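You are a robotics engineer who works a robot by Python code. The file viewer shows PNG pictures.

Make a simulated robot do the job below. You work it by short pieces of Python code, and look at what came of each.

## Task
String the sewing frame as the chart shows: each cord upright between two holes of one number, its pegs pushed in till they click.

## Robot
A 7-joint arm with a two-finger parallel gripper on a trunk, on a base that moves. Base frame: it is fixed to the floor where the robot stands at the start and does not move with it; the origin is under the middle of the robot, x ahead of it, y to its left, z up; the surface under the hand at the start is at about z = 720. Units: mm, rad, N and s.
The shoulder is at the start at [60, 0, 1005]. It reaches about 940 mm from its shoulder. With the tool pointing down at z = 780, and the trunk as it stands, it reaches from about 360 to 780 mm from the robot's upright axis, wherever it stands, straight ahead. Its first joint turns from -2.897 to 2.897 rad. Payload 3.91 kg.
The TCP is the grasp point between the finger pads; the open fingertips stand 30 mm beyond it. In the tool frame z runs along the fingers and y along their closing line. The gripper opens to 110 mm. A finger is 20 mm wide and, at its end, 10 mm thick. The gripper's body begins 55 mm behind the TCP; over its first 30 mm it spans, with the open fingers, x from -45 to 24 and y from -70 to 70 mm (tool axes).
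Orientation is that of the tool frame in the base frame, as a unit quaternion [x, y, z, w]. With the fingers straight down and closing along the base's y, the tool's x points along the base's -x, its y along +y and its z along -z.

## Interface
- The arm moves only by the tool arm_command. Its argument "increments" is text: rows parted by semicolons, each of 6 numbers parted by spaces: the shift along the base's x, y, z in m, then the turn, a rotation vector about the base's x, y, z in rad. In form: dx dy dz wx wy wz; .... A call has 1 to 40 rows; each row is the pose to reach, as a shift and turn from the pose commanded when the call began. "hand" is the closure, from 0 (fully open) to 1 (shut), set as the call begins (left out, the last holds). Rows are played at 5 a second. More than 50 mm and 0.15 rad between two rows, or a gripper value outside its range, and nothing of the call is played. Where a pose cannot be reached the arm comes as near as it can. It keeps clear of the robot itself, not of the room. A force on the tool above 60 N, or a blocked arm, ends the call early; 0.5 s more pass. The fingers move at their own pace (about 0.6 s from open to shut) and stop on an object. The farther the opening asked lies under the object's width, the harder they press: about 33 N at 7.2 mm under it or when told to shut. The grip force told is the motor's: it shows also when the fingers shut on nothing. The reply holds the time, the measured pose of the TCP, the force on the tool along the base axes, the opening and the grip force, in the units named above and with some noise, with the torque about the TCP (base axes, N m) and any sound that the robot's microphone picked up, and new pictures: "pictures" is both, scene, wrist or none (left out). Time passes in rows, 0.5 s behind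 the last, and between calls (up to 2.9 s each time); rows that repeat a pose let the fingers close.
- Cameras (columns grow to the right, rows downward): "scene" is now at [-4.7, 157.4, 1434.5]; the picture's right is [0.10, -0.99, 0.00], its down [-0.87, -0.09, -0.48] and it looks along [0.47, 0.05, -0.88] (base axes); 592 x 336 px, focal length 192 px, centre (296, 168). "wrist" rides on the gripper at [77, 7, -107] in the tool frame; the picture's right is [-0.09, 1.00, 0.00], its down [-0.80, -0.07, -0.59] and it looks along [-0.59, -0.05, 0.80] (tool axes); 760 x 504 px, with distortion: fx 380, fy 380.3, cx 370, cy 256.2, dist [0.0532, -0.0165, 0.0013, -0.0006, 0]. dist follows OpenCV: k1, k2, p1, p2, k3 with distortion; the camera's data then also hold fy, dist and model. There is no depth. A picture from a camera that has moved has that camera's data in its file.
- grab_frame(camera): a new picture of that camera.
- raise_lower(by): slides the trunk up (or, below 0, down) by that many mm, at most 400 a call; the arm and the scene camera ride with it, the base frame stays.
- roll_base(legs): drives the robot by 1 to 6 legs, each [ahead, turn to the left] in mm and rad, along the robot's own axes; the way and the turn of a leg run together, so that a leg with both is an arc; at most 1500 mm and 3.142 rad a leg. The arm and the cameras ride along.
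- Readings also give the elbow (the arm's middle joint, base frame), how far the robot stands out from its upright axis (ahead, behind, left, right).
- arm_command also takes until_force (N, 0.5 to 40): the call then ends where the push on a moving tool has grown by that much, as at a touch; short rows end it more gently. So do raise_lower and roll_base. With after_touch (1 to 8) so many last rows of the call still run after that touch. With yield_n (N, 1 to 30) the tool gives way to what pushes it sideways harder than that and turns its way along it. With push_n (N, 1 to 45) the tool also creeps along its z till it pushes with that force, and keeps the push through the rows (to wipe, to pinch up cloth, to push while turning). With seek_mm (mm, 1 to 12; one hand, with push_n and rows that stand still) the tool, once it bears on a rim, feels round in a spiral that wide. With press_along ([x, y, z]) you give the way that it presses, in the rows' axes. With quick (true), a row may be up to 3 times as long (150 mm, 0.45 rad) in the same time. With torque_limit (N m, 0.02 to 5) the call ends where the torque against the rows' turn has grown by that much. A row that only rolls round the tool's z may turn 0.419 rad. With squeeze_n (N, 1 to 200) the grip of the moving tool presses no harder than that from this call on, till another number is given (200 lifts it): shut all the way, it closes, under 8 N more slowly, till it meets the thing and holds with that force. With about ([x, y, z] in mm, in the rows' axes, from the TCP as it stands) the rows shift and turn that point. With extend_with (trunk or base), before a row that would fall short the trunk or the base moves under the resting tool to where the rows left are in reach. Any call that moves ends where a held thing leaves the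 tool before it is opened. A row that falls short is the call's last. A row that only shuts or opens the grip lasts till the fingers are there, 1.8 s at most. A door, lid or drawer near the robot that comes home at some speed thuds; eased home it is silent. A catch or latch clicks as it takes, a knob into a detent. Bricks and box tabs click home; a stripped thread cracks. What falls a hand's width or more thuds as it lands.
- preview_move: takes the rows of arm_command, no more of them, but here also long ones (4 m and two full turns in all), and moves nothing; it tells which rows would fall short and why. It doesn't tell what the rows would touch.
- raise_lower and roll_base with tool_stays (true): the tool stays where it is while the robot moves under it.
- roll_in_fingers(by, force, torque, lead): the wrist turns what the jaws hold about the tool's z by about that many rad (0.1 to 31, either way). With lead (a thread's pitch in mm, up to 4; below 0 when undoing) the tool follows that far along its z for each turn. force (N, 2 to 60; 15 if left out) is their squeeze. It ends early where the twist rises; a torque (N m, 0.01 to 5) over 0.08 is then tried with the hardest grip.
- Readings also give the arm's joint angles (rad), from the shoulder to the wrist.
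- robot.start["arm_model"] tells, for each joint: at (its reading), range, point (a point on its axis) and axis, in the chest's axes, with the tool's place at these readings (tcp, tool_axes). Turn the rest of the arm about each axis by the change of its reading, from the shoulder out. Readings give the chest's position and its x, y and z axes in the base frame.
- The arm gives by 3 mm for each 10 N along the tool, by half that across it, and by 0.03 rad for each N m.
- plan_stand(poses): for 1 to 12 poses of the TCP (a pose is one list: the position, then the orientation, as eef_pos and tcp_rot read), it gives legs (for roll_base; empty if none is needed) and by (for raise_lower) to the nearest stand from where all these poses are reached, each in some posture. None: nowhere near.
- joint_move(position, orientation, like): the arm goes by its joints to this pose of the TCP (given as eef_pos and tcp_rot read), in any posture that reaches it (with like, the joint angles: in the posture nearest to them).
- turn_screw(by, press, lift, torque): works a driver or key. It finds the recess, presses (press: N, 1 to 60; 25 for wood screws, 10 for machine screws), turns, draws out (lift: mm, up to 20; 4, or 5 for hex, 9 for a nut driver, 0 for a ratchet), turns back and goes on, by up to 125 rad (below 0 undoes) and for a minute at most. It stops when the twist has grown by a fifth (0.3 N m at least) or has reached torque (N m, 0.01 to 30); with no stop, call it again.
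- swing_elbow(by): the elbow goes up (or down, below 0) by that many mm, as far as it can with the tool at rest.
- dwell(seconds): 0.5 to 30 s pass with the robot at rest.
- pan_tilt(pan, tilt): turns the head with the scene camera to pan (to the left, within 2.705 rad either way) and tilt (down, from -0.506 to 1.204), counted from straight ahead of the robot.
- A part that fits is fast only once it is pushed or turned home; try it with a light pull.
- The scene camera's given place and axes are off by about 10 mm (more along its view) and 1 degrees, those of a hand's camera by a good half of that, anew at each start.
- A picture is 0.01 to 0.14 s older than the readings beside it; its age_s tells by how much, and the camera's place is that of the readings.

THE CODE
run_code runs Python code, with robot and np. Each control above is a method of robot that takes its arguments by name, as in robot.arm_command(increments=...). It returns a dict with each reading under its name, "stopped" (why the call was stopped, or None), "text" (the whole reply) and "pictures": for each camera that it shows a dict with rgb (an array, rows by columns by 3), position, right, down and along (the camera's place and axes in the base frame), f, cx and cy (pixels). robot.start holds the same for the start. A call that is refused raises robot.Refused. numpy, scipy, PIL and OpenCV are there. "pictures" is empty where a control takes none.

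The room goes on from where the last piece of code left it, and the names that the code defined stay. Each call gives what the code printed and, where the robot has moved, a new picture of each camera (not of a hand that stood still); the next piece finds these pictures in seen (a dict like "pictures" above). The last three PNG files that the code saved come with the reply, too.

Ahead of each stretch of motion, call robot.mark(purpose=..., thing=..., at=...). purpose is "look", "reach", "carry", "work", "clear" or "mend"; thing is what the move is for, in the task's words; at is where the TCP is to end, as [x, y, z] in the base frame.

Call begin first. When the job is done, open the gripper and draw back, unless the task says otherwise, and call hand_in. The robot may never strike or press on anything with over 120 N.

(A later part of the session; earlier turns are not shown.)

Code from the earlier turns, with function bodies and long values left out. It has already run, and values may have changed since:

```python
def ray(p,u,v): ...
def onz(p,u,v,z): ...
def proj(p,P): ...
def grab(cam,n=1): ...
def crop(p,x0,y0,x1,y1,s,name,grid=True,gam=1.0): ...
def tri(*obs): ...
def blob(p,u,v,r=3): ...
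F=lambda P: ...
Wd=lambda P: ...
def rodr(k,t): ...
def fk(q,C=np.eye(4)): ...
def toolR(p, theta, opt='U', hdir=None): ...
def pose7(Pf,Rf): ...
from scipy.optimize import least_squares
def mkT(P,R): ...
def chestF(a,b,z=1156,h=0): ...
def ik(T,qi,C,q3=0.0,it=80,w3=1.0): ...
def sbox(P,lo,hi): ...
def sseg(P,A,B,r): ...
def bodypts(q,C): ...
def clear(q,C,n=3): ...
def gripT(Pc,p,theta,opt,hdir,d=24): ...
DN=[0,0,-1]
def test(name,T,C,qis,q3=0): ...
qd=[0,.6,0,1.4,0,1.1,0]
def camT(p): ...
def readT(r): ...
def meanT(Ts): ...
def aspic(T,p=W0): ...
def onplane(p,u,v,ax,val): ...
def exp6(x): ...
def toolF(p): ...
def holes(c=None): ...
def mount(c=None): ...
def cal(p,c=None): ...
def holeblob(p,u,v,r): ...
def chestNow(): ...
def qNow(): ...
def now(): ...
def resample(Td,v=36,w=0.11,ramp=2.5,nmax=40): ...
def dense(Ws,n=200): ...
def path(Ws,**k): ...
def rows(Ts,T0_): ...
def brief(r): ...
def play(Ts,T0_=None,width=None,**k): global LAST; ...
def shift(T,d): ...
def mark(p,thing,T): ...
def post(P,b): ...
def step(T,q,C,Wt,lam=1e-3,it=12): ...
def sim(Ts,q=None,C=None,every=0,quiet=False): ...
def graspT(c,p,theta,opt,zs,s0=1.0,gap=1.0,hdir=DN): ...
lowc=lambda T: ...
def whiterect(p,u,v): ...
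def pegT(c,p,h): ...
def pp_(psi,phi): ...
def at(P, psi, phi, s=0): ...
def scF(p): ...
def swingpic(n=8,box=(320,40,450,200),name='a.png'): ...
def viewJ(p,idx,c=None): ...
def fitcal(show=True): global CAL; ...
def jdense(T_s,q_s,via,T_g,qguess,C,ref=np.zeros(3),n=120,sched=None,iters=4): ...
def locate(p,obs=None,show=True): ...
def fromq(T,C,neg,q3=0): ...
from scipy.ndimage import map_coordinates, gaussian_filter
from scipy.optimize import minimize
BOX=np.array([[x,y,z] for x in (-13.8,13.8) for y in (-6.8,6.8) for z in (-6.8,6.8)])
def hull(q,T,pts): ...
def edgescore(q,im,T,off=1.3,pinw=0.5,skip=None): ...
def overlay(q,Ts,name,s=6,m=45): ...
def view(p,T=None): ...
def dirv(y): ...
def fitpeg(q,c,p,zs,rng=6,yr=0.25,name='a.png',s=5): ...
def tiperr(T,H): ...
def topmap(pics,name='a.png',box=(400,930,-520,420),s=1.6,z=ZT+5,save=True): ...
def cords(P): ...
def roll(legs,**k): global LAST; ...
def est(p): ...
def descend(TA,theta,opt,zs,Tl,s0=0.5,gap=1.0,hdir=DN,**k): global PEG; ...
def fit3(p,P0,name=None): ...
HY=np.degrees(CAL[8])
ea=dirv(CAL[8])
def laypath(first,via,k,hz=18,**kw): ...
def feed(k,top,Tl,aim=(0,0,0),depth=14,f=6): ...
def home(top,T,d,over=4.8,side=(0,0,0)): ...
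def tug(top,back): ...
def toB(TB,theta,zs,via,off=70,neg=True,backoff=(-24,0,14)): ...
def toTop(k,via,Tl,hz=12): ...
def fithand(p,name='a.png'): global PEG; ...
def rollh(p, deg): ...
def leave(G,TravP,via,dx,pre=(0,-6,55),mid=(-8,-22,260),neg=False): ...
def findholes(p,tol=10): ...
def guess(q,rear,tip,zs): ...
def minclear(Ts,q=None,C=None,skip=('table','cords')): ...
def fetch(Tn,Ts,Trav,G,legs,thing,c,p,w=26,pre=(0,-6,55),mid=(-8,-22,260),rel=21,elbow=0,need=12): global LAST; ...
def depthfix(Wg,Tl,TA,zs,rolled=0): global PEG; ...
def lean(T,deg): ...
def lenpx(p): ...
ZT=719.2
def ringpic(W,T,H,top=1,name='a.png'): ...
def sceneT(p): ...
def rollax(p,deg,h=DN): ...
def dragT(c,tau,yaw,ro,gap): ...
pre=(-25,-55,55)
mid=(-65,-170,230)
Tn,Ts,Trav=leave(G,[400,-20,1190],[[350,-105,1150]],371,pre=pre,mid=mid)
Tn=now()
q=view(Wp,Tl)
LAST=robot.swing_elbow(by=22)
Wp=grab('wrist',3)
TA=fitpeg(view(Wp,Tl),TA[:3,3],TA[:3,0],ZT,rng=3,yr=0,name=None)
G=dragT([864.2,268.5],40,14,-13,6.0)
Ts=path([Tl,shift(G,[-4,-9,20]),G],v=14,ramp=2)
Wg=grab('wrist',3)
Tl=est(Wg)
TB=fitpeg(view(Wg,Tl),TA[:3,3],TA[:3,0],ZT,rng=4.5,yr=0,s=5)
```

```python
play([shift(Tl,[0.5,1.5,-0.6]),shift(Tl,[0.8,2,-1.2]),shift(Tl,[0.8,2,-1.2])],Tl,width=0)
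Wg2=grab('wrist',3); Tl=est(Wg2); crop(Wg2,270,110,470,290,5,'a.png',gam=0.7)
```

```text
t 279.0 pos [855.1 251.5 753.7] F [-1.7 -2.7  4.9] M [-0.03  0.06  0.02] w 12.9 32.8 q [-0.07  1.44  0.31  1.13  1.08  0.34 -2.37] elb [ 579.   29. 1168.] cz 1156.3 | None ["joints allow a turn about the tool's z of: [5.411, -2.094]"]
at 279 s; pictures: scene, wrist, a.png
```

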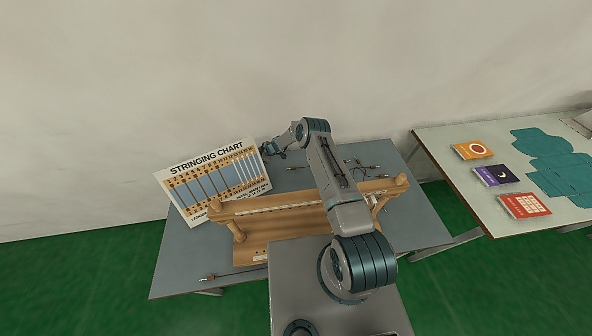

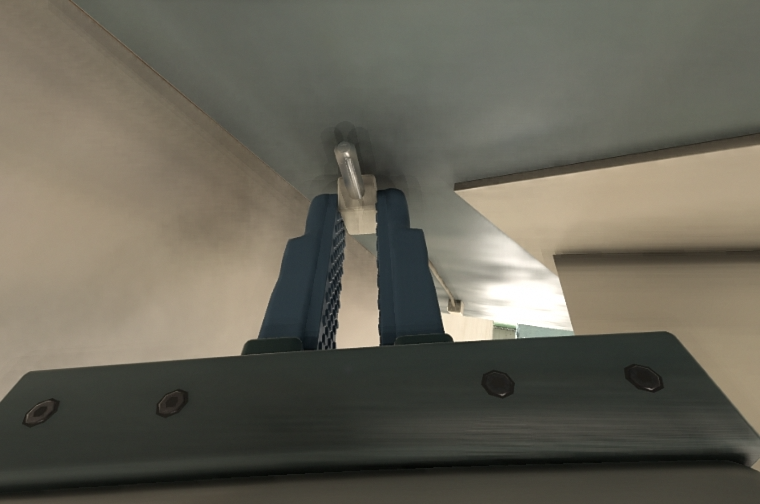

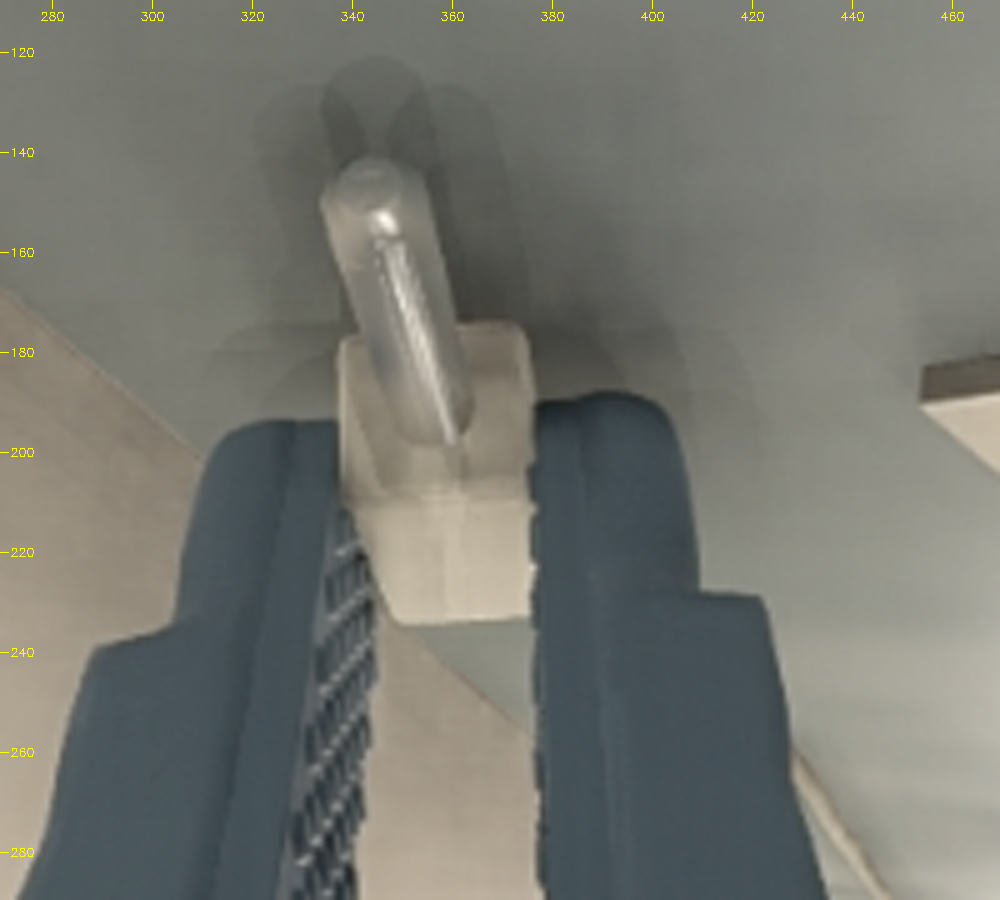

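```python
E=dragT([840,-70],38,1,-8,4.2)
Ts=path([Tl,shift(Tl,[-2,-8,8]),dragT([852,170],40,10,-11,16),dragT([848,20],39,3,-9,14),shift(E,[1,12,6]),E],v=28,ramp=3); q=sim(Ts); assert minclear(Ts)>=14
G=graspT([840,-70],[0,-1,0],26,'D',ZT,gap=3.5,hdir=rollax([0,1,0],-8)); mid=graspT([840,-70],[0,-1,0],-6,'D',ZT,gap=14,hdir=rollax([0,1,0],-8))
T2s=path([E,mid,shift(G,[0,0,5])],w=0.13); sim(T2s,q)
mark('carry','white cord out from behind the chart',E)
play(Ts,Tl)
```

```text
rows 16 end q [ 0.34  1.52  0.05  0.86  0.74  1.03 -2.43] max dq 0.07 err 0.0 lim 0.54 ['upper-bar 5@15', 'hand-wall 18@0', 'upper-cords 28@14', 'plate-cords 33@0', 'hand-chart 37@1']
Traceback (most recent call last):
  File "code98", line 3, in <module>
    Ts=path([Tl,shift(Tl,[-2,-8,8]),dragT([852,170],40,10,-11,16),dragT([848,20],39,3,-9,14),shift(E,[1,12,6]),E],v=28,ramp=3); q=sim(Ts); assert minclear(Ts)>=14
                                                                                                                                                  ^^^^^^^^^^^^^^^^
AssertionError
at 279 s; pictures: none, as the robot has not moved
```

```python
cE=[832,15]; E=dragT(cE,38,3,-9,4.6)
Ts=path([Tl,shift(Tl,[-2,-8,8]),dragT([852,170],40,10,-11,16),dragT([842,70],39,5,-10,14),shift(E,[1,10,5]),E],v=28,ramp=3); q=sim(Ts); assert minclear(Ts)>=14
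G=graspT(cE,[0,-1,0],26,'D',ZT,gap=3.5,hdir=rollax([0,1,0],-8)); mid=graspT(cE,[0,-1,0],-6,'D',ZT,gap=14,hdir=rollax([0,1,0],-8))
T2s=path([E,mid,shift(G,[0,0,5])],w=0.13); sim(T2s,q)
mark('carry','white cord out from behind the chart',E)
play(Ts,Tl)
```

```text
rows 13 end q [ 0.26  1.42  0.12  1.12  0.83  0.8  -2.48] max dq 0.07 err 0.0 lim 0.52 ['hand-wall 18@0', 'upper-bar 22@0', 'plate-cords 33@0', 'hand-chart 37@1', 'wrist-chart 43@0']
rows 12 end q [-0.52  1.45 -0.58  1.14  0.18  0.65 -1.28] max dq 0.17 err 0.0 lim 0.53 ['upper-bar 24@11', 'plate-cords 33@0', 'hand-wall 33@10', 'upper-cords 45@0', 'wrist-wall 47@10']
t 282.0 pos [827.8   1.9 754.8] F [0.6 4.1 6.3] M [ 0.18  0.01 -0.03] w 12.9 33.0 q [ 0.25  1.42  0.12  1.12  0.85  0.81 -2.48] elb [ 565. -101. 1178.] cz 1158.0 | None ["joints allow a turn about the tool's z of: [5.585, -1.396]"]
at 282 s; pictures: scene, wrist
```

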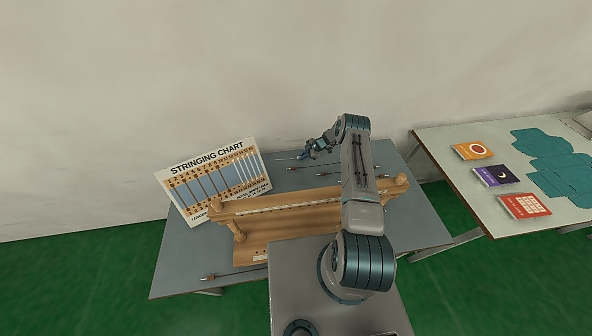

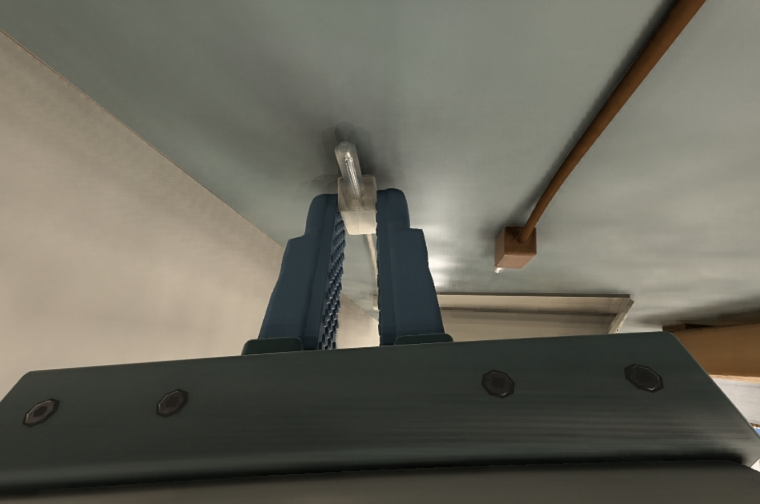

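```python
Tn=now(); E1=shift(Tn,[0,0,3]); T2s=path([E1,mid,shift(G,[0,0,14])],w=0.13); sim(T2s); assert minclear(T2s)>=15
mark('reach','peg of the white cord, gripped anew for pegging',G)
play([shift(Tn,[0,0,1.5]),shift(Tn,[0,0,2]),E1]+T2s,Tn,width=27)
Wp=grab('wrist',3); Tl=est(Wp); TA=fitpeg(view(Wp,Tl),cE,[0,-1,0],ZT,rng=7.5,s=4); S=grab('scene',6); crop(S,220,125,350,195,10,'b.png')
```

```text
rows 12 end q [-0.52  1.43 -0.59  1.16  0.19  0.65 -1.3 ] max dq 0.17 err 0.0 lim 0.52 ['upper-bar 29@0', 'plate-cords 32@0', 'hand-wall 33@10', 'upper-cords 47@0', 'wrist-wall 47@11']
t 285.6 pos [827.8  27.4 766.7] F [ 0.5 -0.5 -0.8] M [-0.04 -0.    0.  ] w 27.0 0.0 q [-0.61  1.51 -0.78  1.16  0.51  0.69 -1.48] elb [ 528.  192. 1154.] cz 1157.7 | None ["joints allow a turn about the tool's z of: [4.712, -2.269]"]
peg [833.14  21.21 726.2 ] yaw -90.5 score 18.0
at 286 s; pictures: scene, wrist, a.png, b.png
```

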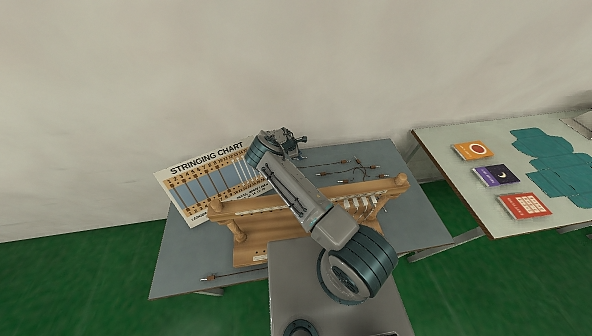

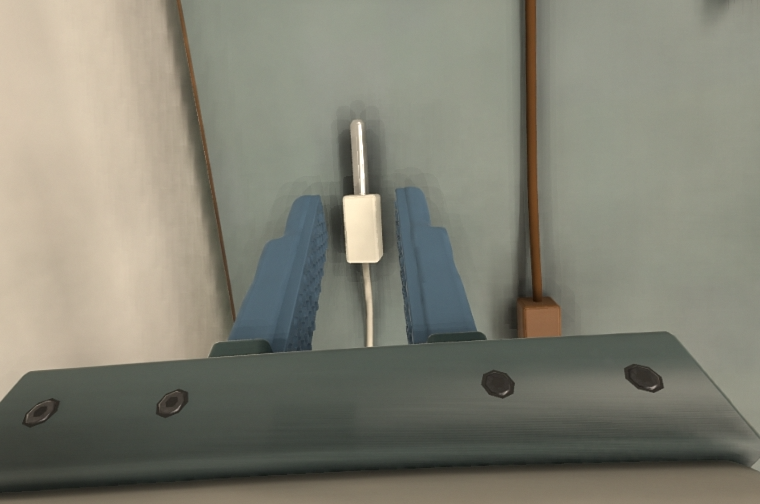

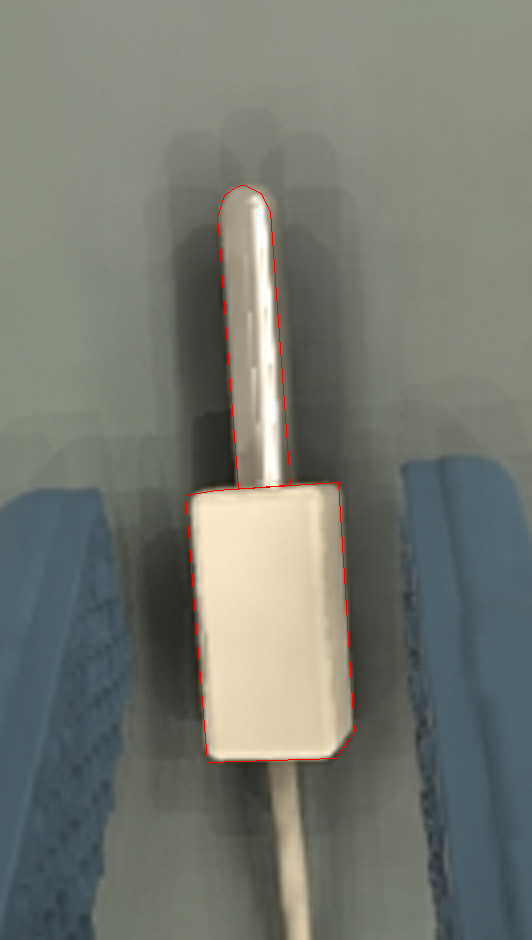

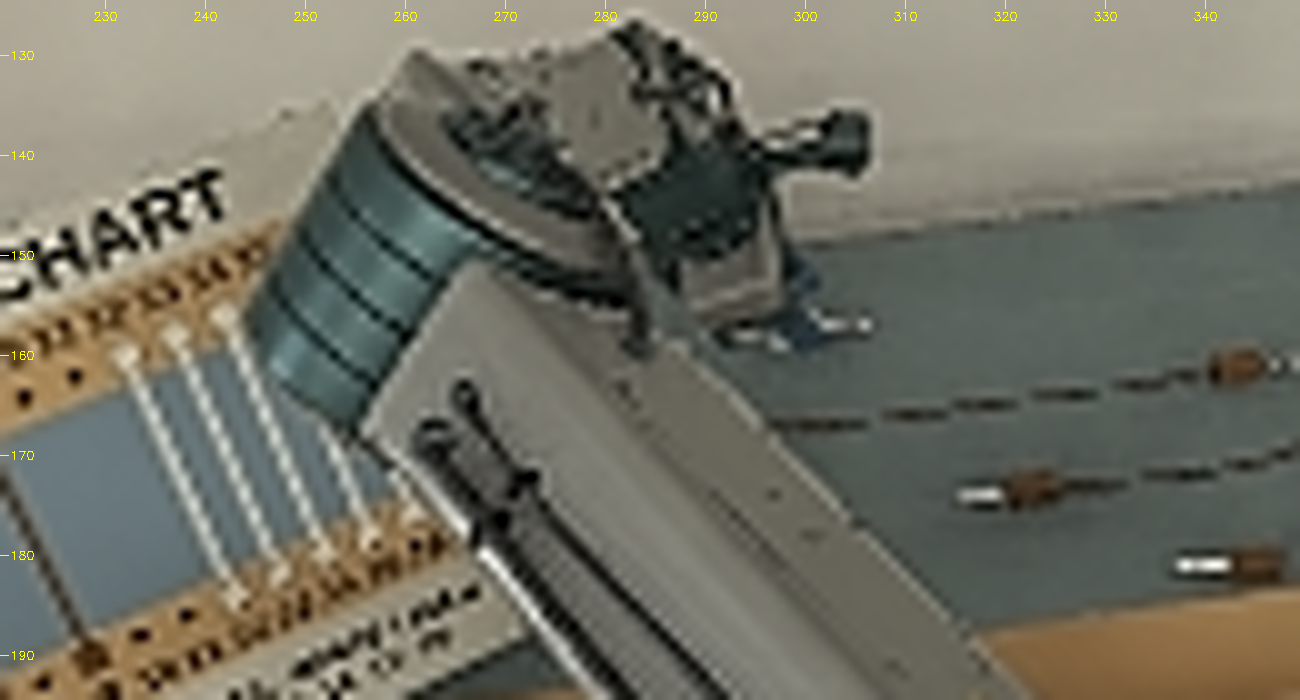

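```python
print(clear(qNow(),chestNow(),4))
LAST=robot.swing_elbow(by=45); brief(LAST); print(clear(qNow(),chestNow(),4))
Wp=grab('wrist',3); Tl=est(Wp); TA=fitpeg(view(Wp,Tl),TA[:3,3],TA[:3,0],ZT,rng=3,yr=0,name=None)
hd=rollax([0,1,0],-8); G=graspT(TA[:3,3],TA[:3,0],26,'D',ZT,s0=0.5,gap=3.4,hdir=hd)
play(path([Tl,G],v=8,ramp=2),Tl,width=24)
Wg=grab('wrist',3); Tl=est(Wg); TB=fitpeg(view(Wg,Tl),TA[:3,3],TA[:3,0],ZT,rng=3,yr=0); P=np.linalg.inv(Tl)@TB; print(P[:3,3],lowc(Tl)-ZT,((Tl@np.array([0,0,30,1]))[:3]-TB[:3,3])@TB[:3,0])
P[1,3]=0.25; P[:3,:3]=pegT([0,0,0],P[:3,0]*[1,0,1],P[:3,2]*[1,0,1])[:3,:3]; PEG=P; depthfix(Wg,Tl,TA,ZT,8)
```

```text
[(15, 'upper', 'bar'), (31, 'plate', 'cords'), (33, 'hand', 'wall'), (47, 'wrist', 'wall')]
t 286.8 pos [826.5  26.7 765.7] F [ 0.7 -0.  -0.5] M [ 0.01 -0.04  0.04] w 27.0 0.1 q [-0.44  1.39 -0.4   1.17 -0.14  0.64 -1.09] elb [ 546.  137. 1195.] cz 1157.0 | None []
[(32, 'plate', 'cords'), (35, 'hand', 'wall'), (35, 'upper', 'bar'), (50, 'wrist', 'wall')]
peg [832.46  21.08 726.2 ] yaw -90.4 score 17.43
t 287.9 pos [829.8  34.9 753.8] F [ 0.5 -0.1 -0.2] M [0.04 0.03 0.03] w 23.8 0.0 q [-0.43  1.42 -0.39  1.12 -0.13  0.66 -1.09] elb [ 551.  134. 1182.] cz 1156.8 | None ["joints allow a turn about the tool's z of: [4.712, -2.269]"]
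peg [833.38  21.68 726.2 ] yaw -90.2 score 17.42
[-1.03  0.14 31.09] 4.13793312941209 0.4555588101855384
peg [833.38  21.68 726.2 ] yaw -90.2 score 17.42
fit3 along,side,depth [-0.15 -0.68  3.05] 23.3
depth fix 1.09 true low 5.22
at 288 s; pictures: scene, wrist, a.png
```

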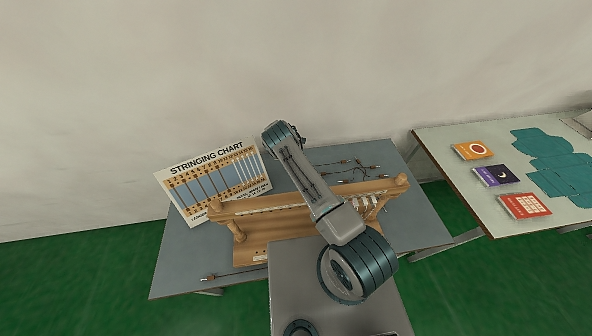

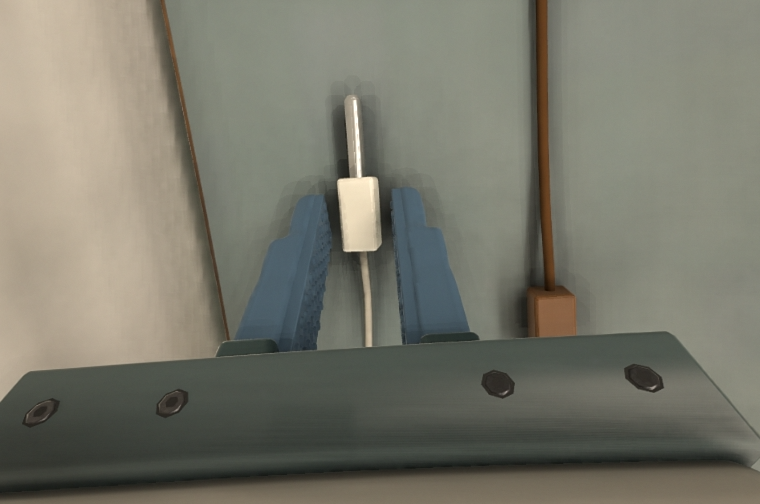

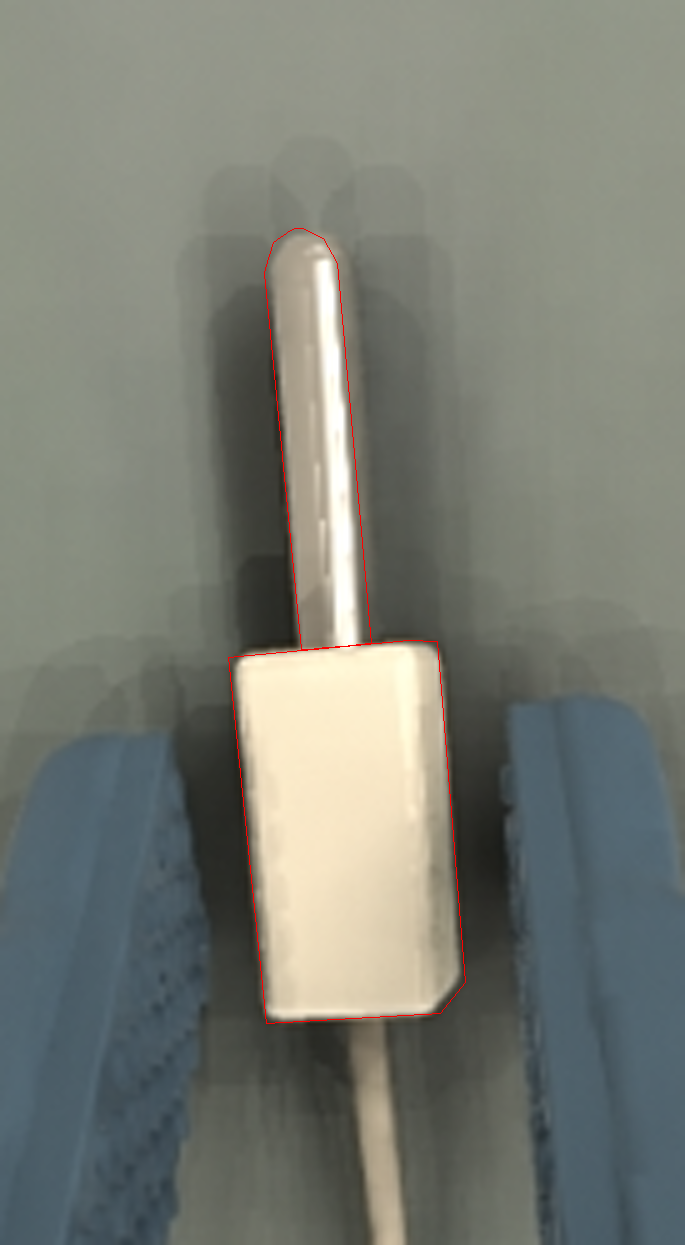

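```python
play([shift(Tl,[0,0,-1.8])]*2,Tl)
Wg=grab('wrist',3); Tl=est(Wg); TB=fitpeg(view(Wg,Tl),TA[:3,3],TA[:3,0],ZT,rng=3,yr=0,name=None); P=np.linalg.inv(Tl)@TB
P[1,3]=0.25; P[:3,:3]=pegT([0,0,0],P[:3,0]*[1,0,1],P[:3,2]*[1,0,1])[:3,:3]; PEG=P; depthfix(Wg,Tl,TA,ZT,8)
up=[Tl,shift(Tl,[1,-3,16]),lean(at([843,-30,790],-90,4,-14),-10),lean(at([845,-105,880],-105,22,-14),-12),lean(at([845,-150,975],-140,48,-14),-6),at([845,-160,1020],-160,60,-14),at([844,-162,1047],-165,62,-14),at([825,-185,1080],-172,62,-14),at([760,-310,1108],-180,54,-14),at([702,-420,1112],-180,45,-14)]
TsU=resample(dense(up,300),v=28,w=0.12,ramp=4); sim(TsU,every=4); assert minclear(TsU)>=18
mark('carry','fifth white cord to hole 16',at(holes()[15],180,90,14))
play([Tl]*4+TsU,Tl,width=0); Wc=grab('wrist',1); fithand(Wc)
```

```text
t 288.4 pos [829.2  34.9 753.2] F [-1.1  0.3  0.5] M [ 0.01  0.05 -0.03] w 23.8 0.1 q [-0.43  1.42 -0.39  1.11 -0.13  0.66 -1.09] elb [ 551.  135. 1180.] cz 1156.8 | None ["joints allow a turn about the tool's z of: [4.712, -2.269]"]
peg [832.88  21.31 726.2 ] yaw -89.9 score 17.55
peg [832.88  21.31 726.2 ] yaw -89.9 score 17.55
fit3 along,side,depth [-0.21 -0.63  2.84] 23.0
depth fix 0.94 true low 3.98
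0 [829.  34. 754.] [-0.42  1.42 -0.39  1.12 -0.13  0.66 -1.09]
4 [837. -11. 803.] [-0.35  1.28 -0.39  1.24 -0.11  0.59 -1.21]
8 [837. -95. 877.] [-0.07  1.06 -0.24  1.38  0.08  0.53 -1.51]
12 [ 832. -144.  945.] [ 0.22  0.93 -0.08  1.39  0.42  0.65 -1.65]
16 [ 825. -165.  998.] [ 0.35  0.82 -0.02  1.51  0.73  0.62 -1.58]
20 [ 816. -172. 1071.] [ 0.34  0.62 -0.02  1.68  0.91  0.45 -1.35]
24 [ 763. -256. 1115.] [ 0.37  0.53 -0.17  1.69  0.75  0.55 -1.12]
28 [ 714. -356. 1128.] [ 0.48  0.58 -0.28  1.53  0.62  0.8  -1.09]
32 [ 682. -419. 1131.] [ 0.57  0.66 -0.33  1.37  0.55  0.97 -1.1 ]
rows 34 end q [ 0.57  0.66 -0.33  1.37  0.55  0.97 -1.1 ] max dq 0.1 err 0.0 lim 0.64 ['hand-wall 25@8', 'upper-bar 29@0', 'plate-cords 32@0', 'wrist-wall 42@3', 'flange-wall 45@4']
t 296.6 pos [ 682.6 -420.1 1130.5] F [-0.1 -0.8 -0.7] M [ 0.01  0.   -0.01] w 12.6 33.4 q [ 0.7   0.64 -0.11  1.38  0.38  0.92 -1.  ] elb [ 389. -173. 1441.] cz 1156.3 | None ["joints allow a turn about the tool's z of: [4.363, -2.793]"]
in hand along, side [-0.  -0.6] 13.87
at 298 s; pictures: scene, wrist, a.png
```

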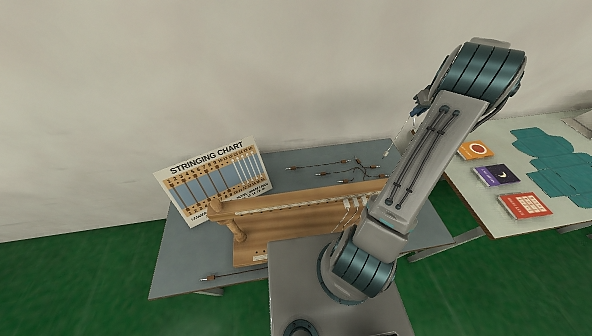

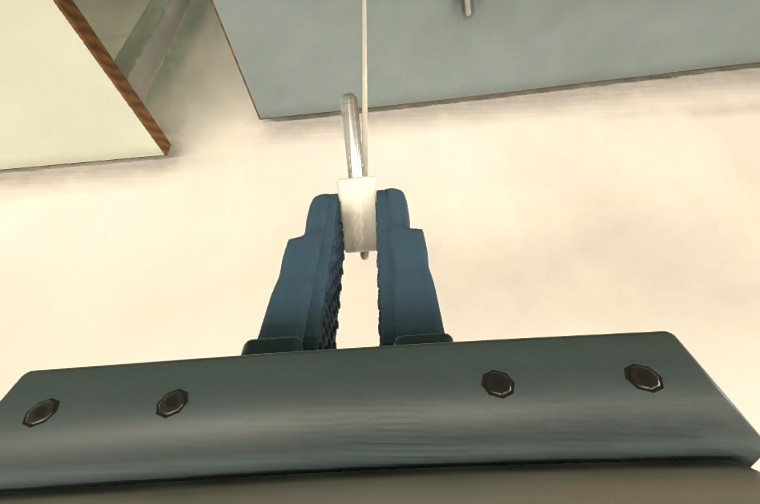

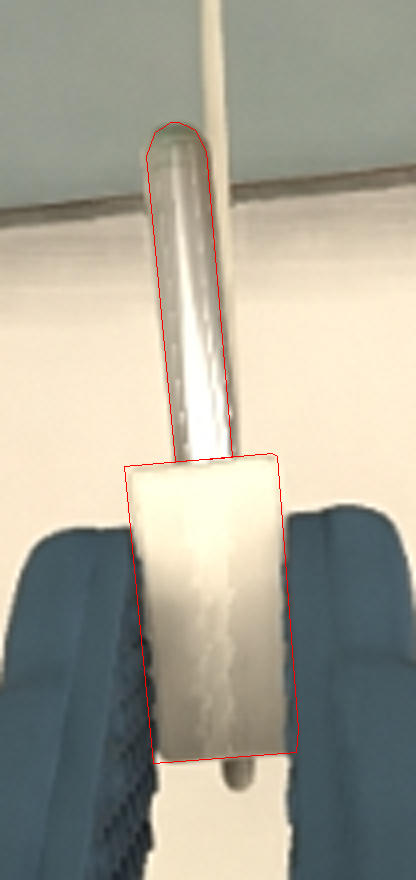

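```python
def locate(p,obs=None,show=True,T=None):
    obs=findholes(p) if obs is None else obs; T=est(p) if T is None else T; M=mount(); Hs=holes()[[i for i,_ in obs]]
    if not obs: print('no holes'); return T
    f=lambda x:np.r_[x[:3]/0.8,x[3:]/0.0018,((proj(aspic(T@exp6(x)@M),Hs)-[b for _,b in obs])/0.25).ravel()]
    s=least_squares(f,np.zeros(6),loss='soft_l1',f_scale=2,x_scale=[1,1,1,.002,.002,.002]); T2=T@exp6(s.x)
    if show: print('holes',[i%16+1 for i,_ in obs],'shift',T2[:3,3]-T[:3,3],s.x[3:]*1000,'rms px',(np.sqrt(np.mean(s.fun[6:]**2))*.25).round(2))
    return T2
roll([[-362,0]]); r=robot.dwell(seconds=7); LAST=r
print((now()@PEG@np.array([-14,0,0,1]))[:3])
Tn,Ts=laypath([at([334,-424,1075],180,42,-14),at([334,-423,1047],180,40,-14),at([331,-406,1022],180,40,-14),at([319,-369,990],180,44,-14)],[[305,-315,945],[308,-250,900],[326,-193,864]],16,hz=20,v=24)
assert minclear(Ts)>=15
play(Ts,Tn)
Wh=grab('wrist',3); Tl=locate(Wh); H=holes()[15]; fithand(Wh); P_=fit3(Wh,PEG); print(tiperr(Tl,H),tiperr(est(Wh),H),fk(qNow(),chestNow())[0][:3,3]-Tl[:3,3])
```

```text
t 302.2 pos [ 324.8 -414.7 1130.8] F [-0.6  0.6 -0.2] M [ 0.02 -0.03 -0.01] w 12.6 33.1 q [ 0.7   0.64 -0.11  1.37  0.38  0.93 -0.99] elb [  31. -172. 1439.] cz 1156.2 | None []
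base [-221.48   -0.02 1156.2 ] -0.007
[ 344.79 -414.12 1110.34]
rows 26 end q [ 0.84  1.17  0.3   2.18 -0.55 -1.11 -0.37] max dq 0.17 err 0.0 lim 0.3 ['hand-cords 53@24', 'hand-postR 65@11', 'hand-bar 70@10', 'flange-cords 80@25', 'flange-bar 87@11']
t 315.0 pos [ 316.  -172.6  847.2] F [ 0.2  0.4 -0.4] M [0.02 0.01 0.  ] w 12.6 33.2 q [ 1.04  1.24  0.5   2.18 -0.53 -0.99 -0.59] elb [  39. -311. 1249.] cz 1156.3 | None ["joints allow a turn about the tool's z of: [5.061, -4.538]"]
holes [16] shift [-0.55 -0.87 -1.3 ] [ 0.22  0.29 -0.23] rms px 0.03
in hand along, side [-0. -0.] 14.64
fit3 along,side,depth [ 0.08  0.23 -0.2 ] 14.8
[ 0.13 -1.74 20.44] [ 0.7  -0.85 21.74] [1.04 0.97 2.59]
at 315 s; pictures: scene, wrist, a.png
```

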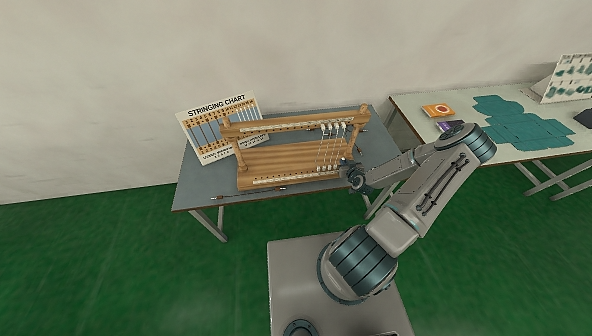

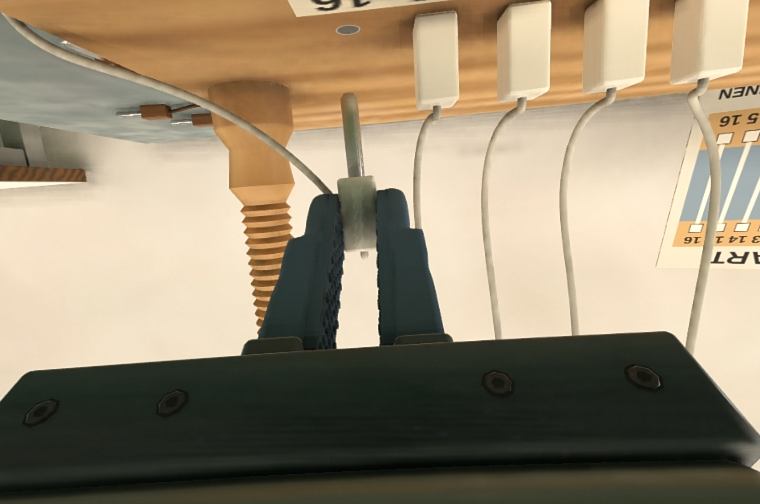

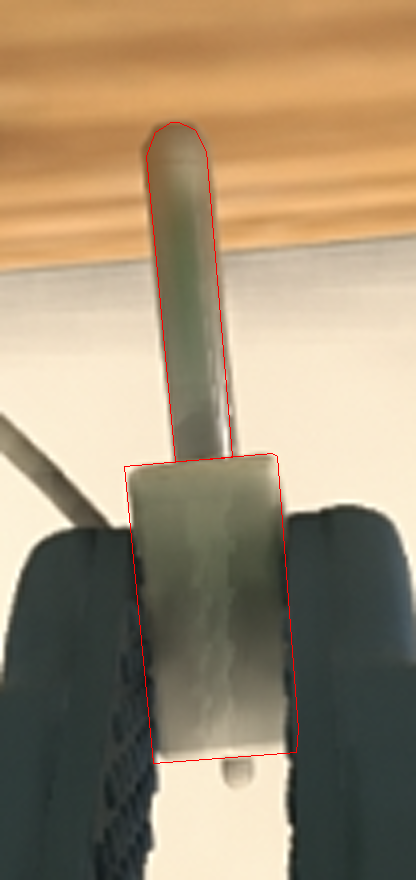

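```python
def boxscore(q,im,T,off=1.3):
    h=hull(q,T,BOX); e=np.roll(h,-1,0)-h; L=np.linalg.norm(e,axis=1); s=np.r_[0,np.cumsum(L)]; t=(np.arange(80)+.5)/80*s[-1]; i=np.searchsorted(s,t,'right')-1
    P=h[i]+e[i]*((t-s[i])/L[i])[:,None]; N=np.c_[e[i,1],-e[i,0]]/L[i][:,None]; ok=(P[:,0]>2)&(P[:,0]<757)&(P[:,1]>2)&(P[:,1]<335)
    d=np.stack([map_coordinates(im[k],(P+off*N).T[::-1],order=1,mode='nearest')-map_coordinates(im[k],(P-off*N).T[::-1],order=1,mode='nearest') for k in range(3)],1)
    return (np.sqrt(np.linalg.norm(d,axis=1))*ok).sum()/80
def seatedT(k,top): return pegT(holes()[k+15]-14*ea,ea,DN) if top else pegT(holes()[k-1]+[0,0,14],DN,ea)
def bypegs(W,T,ks,top,obs):
    f=W['rgb'].astype(float); im=[gaussian_filter(f[:,:,k],0.7) for k in range(3)]; Hs=holes()[[i for i,_ in obs]]
    def cost(x):
        q=view(W,shift(T,x)); c=-sum(boxscore(q,im,seatedT(k,top)) for k in ks)
        return c+(0.5*((proj(q,Hs)-[b for _,b in obs])**2).sum() if obs else 0)
    r=min((minimize(cost,x0,method='Nelder-Mead',options=dict(initial_simplex=np.array(x0)+np.r_[np.zeros((1,3)),np.eye(3)*.7],xatol=.02,fatol=1e-3)) for x0 in ([0,0,0],[1.5,0,0],[-1.5,0,0])),key=lambda r:r.fun)
    print('by pegs',r.x,round(r.fun,1)); return shift(T,r.x)
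T2=bypegs(Wh,Tl,[12,13,14,15],0,findholes(Wh)); print(tiperr(T2,H)); overlay(view(Wh,T2),[seatedT(k,0) for k in (12,13,14,15)],'a.png',3,20)
```

```text
by pegs [-0.5  -0.07  0.13] -27.3
[-0.36 -1.81 20.57]
at 315 s; pictures: a.png
```

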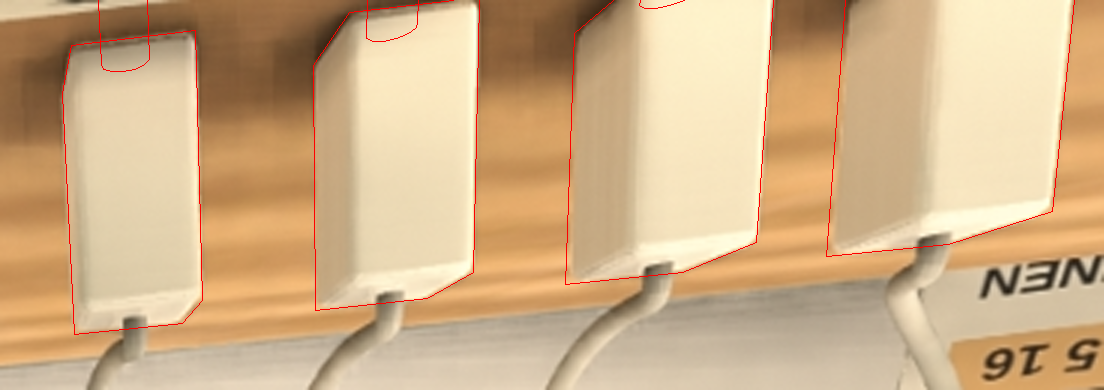

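```python
mark('work','white cord, lower peg into hole 16',at(H,180+HY,90,14))
ok,T,d=feed(16,0,Tl,aim=(-0.7,0.6,0))
if ok: r=home(0,T,d,over=4.0); W=grab('wrist',2); print(tiperr(est(W),H))
```

```text
t 317.3 pos [ 315.5 -171.7  813.4] F [ 1.2 -3.   2.3] M [-0.13 -0.17 -0.04] w 12.6 32.8 q [ 1.03  1.34  0.48  2.12 -0.58 -1.02 -0.61] elb [  46. -316. 1206.] cz 1156.0 | None ["joints allow a turn about the tool's z of: [5.061, -4.363]"]
tip [  0.12   0.05 -11.77]
t 318.9 pos [ 314.6 -170.6  796.5] F [ 0.3 -2.6 13.9] M [-0.05 -0.23 -0.15] w 12.6 32.5 q [ 1.03  1.39  0.46  2.08 -0.6  -1.03 -0.61] elb [  46. -318. 1192.] cz 1156.6 | None ["joints allow a turn about the tool's z of: [4.887, -4.363]", 'heard: snap']
[  0.53   0.46 -29.11]
at 319 s; pictures: scene, wrist
```

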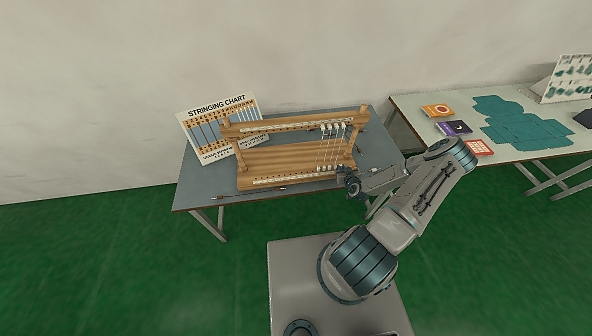

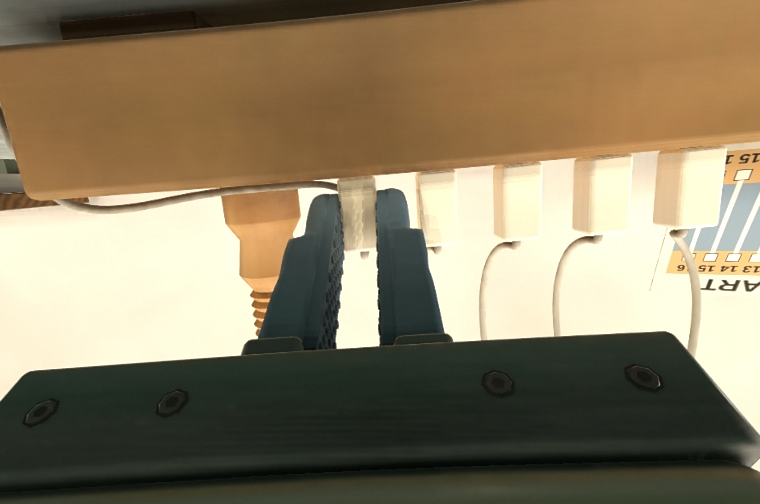

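```python
tug(0,7.0)
for th in (20,24,28):
    T=gripT(holes()[31]-14*ea,ea,th,'U',DN,d=27); q,e=ik(T,qd,chestNow()); print(th,clear(q,chestNow(),3))
TB=pegT([325,-383,726],dirv(np.radians(-72)),DN)
Tn,Ts,GB=toB(TB,24,ZT,[[268,-205,835],[270,-290,845]],off=65); assert minclear(Ts)>=15
mark('reach','free peg of the white cord at 16',GB)
play([shift(Tn,[0,0,-0.8])]*3+Ts,Tn,width=21)
Wp=grab('wrist',3); Tl=est(Wp); print(proj(view(Wp,Tl),TB[:3,3]))
```

```text
t 319.6 pos [ 315.1 -170.8  796.9] F [ 3.1 -2.  -2.2] M [-0.1  -0.12 -0.05] w 12.6 33.2 q [ 1.03  1.38  0.46  2.08 -0.59 -1.02 -0.6 ] elb [  47. -318. 1195.] cz 1156.4 | None ["joints allow a turn about the tool's z of: [4.887, -4.363]"]
20 [(29, 'hand', 'postR'), (59, 'hand', 'bar'), (66, 'flange', 'postR')]
24 [(33, 'hand', 'postR'), (60, 'hand', 'bar'), (65, 'hand', 'cords')]
28 [(37, 'hand', 'postR'), (62, 'hand', 'bar'), (64, 'hand', 'cords')]
rows 17 end q [ 0.85  1.11  0.41  1.67  1.54 -0.56 -1.14] max dq 0.2 err 0.0 lim 0.28 ['wrist-postR 40@15', 'wrist-bar 44@16', 'fore-postR 47@15', 'fore-bar 51@16', 'hand-cords 53@0']
rows 4 end q [ 0.82  1.28  0.37  1.51  1.49 -0.54 -1.13] max dq 0.07 err 0.0 lim 0.78 ['cam-board 31@3', 'wrist-postR 40@0', 'wrist-bar 45@0', 'fore-postR 47@0', 'fore-bar 52@0']
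t 324.9 pos [ 309.1 -359.   816.6] F [ 0.7  0.7 -0.1] M [-0.01 -0.   -0.01] w 20.7 0.0 q [ 0.74  1.07  0.24  1.67  1.66 -0.44 -1.16] elb [ 105. -232. 1308.] cz 1155.4 | None ["joints allow a turn about the tool's z of: [5.061, -1.745]"]
[[373.91 125.95]]
at 325 s; pictures: scene, wrist
```

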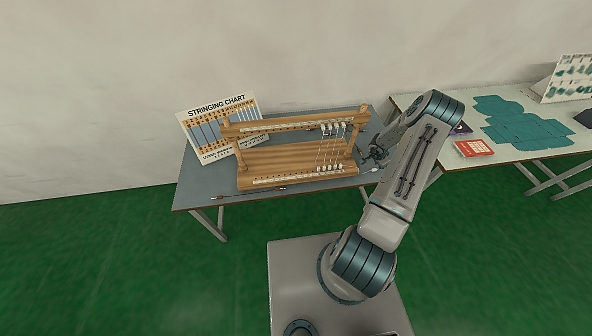

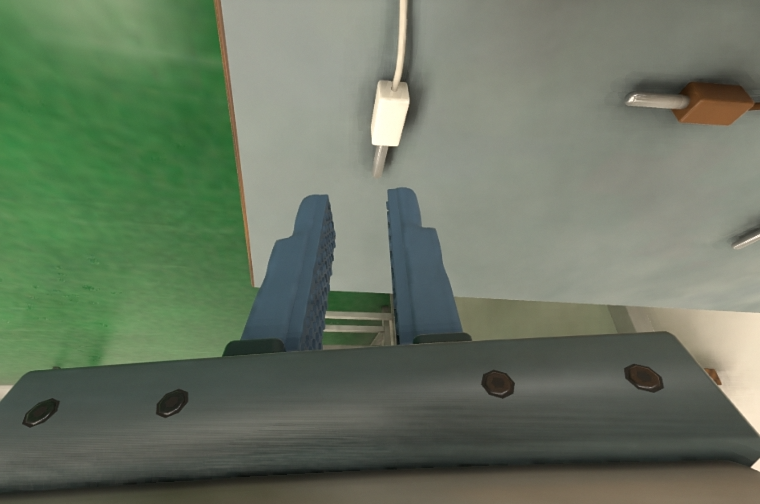

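```python
q=view(Wp,Tl); c_,p_=guess(q,(395,88),(377,176),ZT); TB=fitpeg(q,c_,p_,ZT,rng=3,yr=0.13,name='b.png',s=4)
G=graspT(TB[:3,3],TB[:3,0],20,'U',ZT); Ts=path([Tl,shift(G,[0,0,20]),G]); sim(Ts); assert minclear(Ts)>=15
Tl,Wg=descend(TB,20,'U',ZT,Tl,s0=-0.5,gap=0.8,width=28); depthfix(Wg,Tl,TB,ZT)
H=holes()[31]; Ts=toTop(16,[[305,-362,785],[283,-300,875],[288,-222,965],[310,-180,1025]],Tl)
```

```text
len 58.5
peg [ 330.29 -374.9   726.2 ] yaw -83.7 score 16.6
rows 5 end q [ 0.73  1.28  0.28  1.41  1.89 -0.54 -1.24] max dq 0.12 err 0.0 lim 0.78 ['wrist-postR 21@2', 'wrist-bar 26@2', 'fore-postR 28@2', 'fore-bar 33@2', 'cam-postR 34@3']
t 326.4 pos [ 329.2 -364.7  751.9] F [-1.2 -0.8  2.5] M [ 0.03 -0.01 -0.01] w 27.8 0.1 q [ 0.74  1.28  0.31  1.41  1.86 -0.56 -1.23] elb [ 119. -248. 1231.] cz 1155.4 | None ["joints allow a turn about the tool's z of: [4.887, -1.745]"]
err [ 0.31 -0.96 -0.19] low 0.61
peg [ 330.21 -374.56  726.2 ] yaw -84.6 score 14.75
in hand [-0.21 -0.3  26.93] [-0.94 -0.02  0.34] s0 0.8
peg [ 330.21 -374.56  726.2 ] yaw -84.6 score 14.75
fit3 along,side,depth [0.5  0.06 0.4 ] 17.5
depth fix -0.77 true low -0.16
rows 18 end q [ 0.46  0.41  0.09  1.98  0.24  0.44 -0.61] max dq 0.17 err 0.0 lim 0.43 ['wrist-postR 30@1', 'cam-postR 34@0', 'fore-postR 37@1', 'wrist-bar 39@1', 'cam-board 41@0']
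max cord span 248.0
at 326 s; pictures: scene, wrist, b.png, a.png
```

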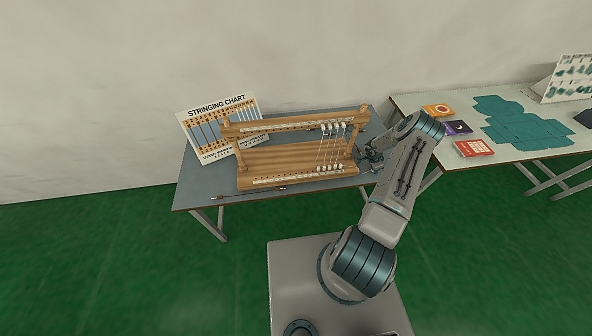

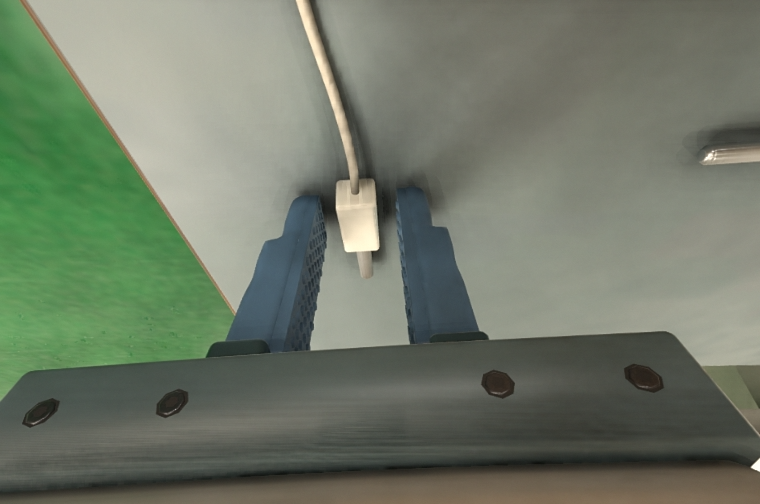

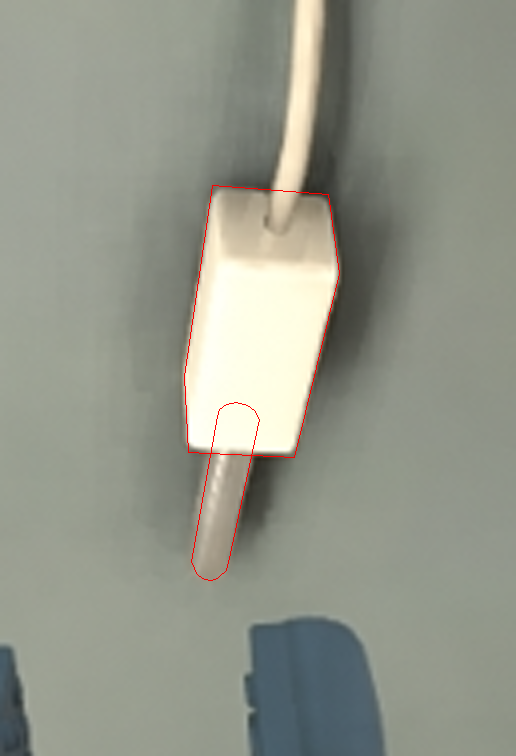

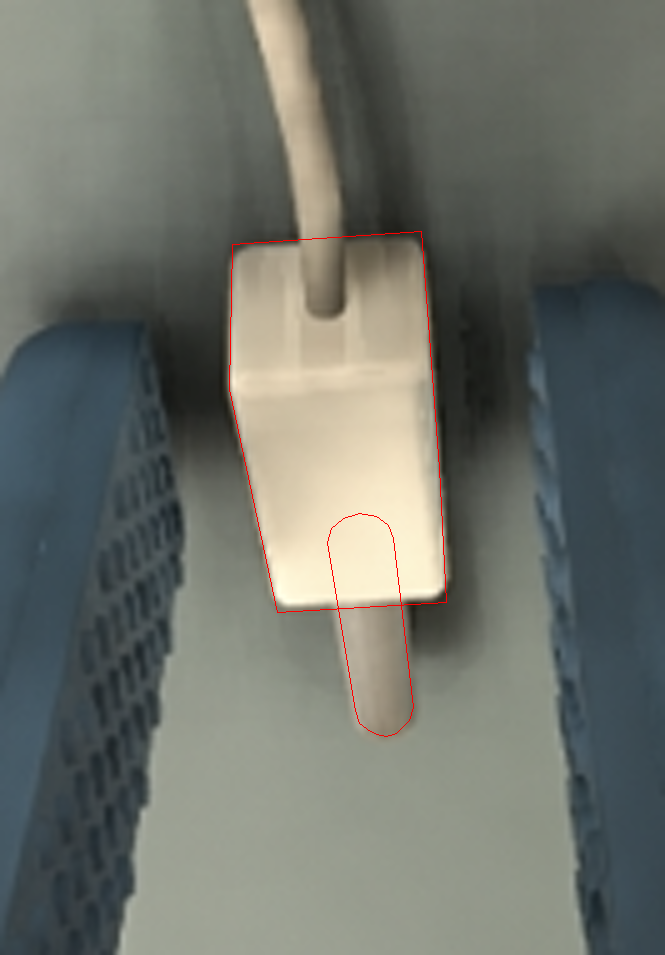

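```python
mark('carry','white cord, upper peg to hole 16',at(H,HY,0,14))
play([shift(Tl,[0,0,0.4])]*4+Ts,Tl,width=0)
Wh=grab('wrist',3); Tl=locate(Wh); fithand(Wh); T2=bypegs(Wh,Tl,[12,13,14],1,findholes(Wh)); print(tiperr(Tl,H),tiperr(T2,H)); ringpic(Wh,Tl,H,1,'b.png')
```

```text
t 331.4 pos [ 325.2 -170.6 1068.7] F [ 0.  -1.   0.5] M [-0.01  0.02  0.01] w 12.8 33.0 q [ 0.32  0.4  -0.07  1.99  0.37  0.45 -0.71] elb [  10.  -63. 1489.] cz 1155.4 | None ["joints allow a turn about the tool's z of: [4.363, -3.491]"]
holes [11] shift [ 0.43 -0.31  0.28] [-0.01 -0.14  0.45] rms px 0.02
in hand along, side [ 1.2 -0. ] 13.99
by pegs [-0.79 -0.56  0.6 ] -27.2
[-11.19   0.35   0.43] [-11.98  -0.2    1.03]
origin 340 251 hole px [[370.69 286.9 ]]
at 332 s; pictures: scene, wrist, a.png, b.png
```

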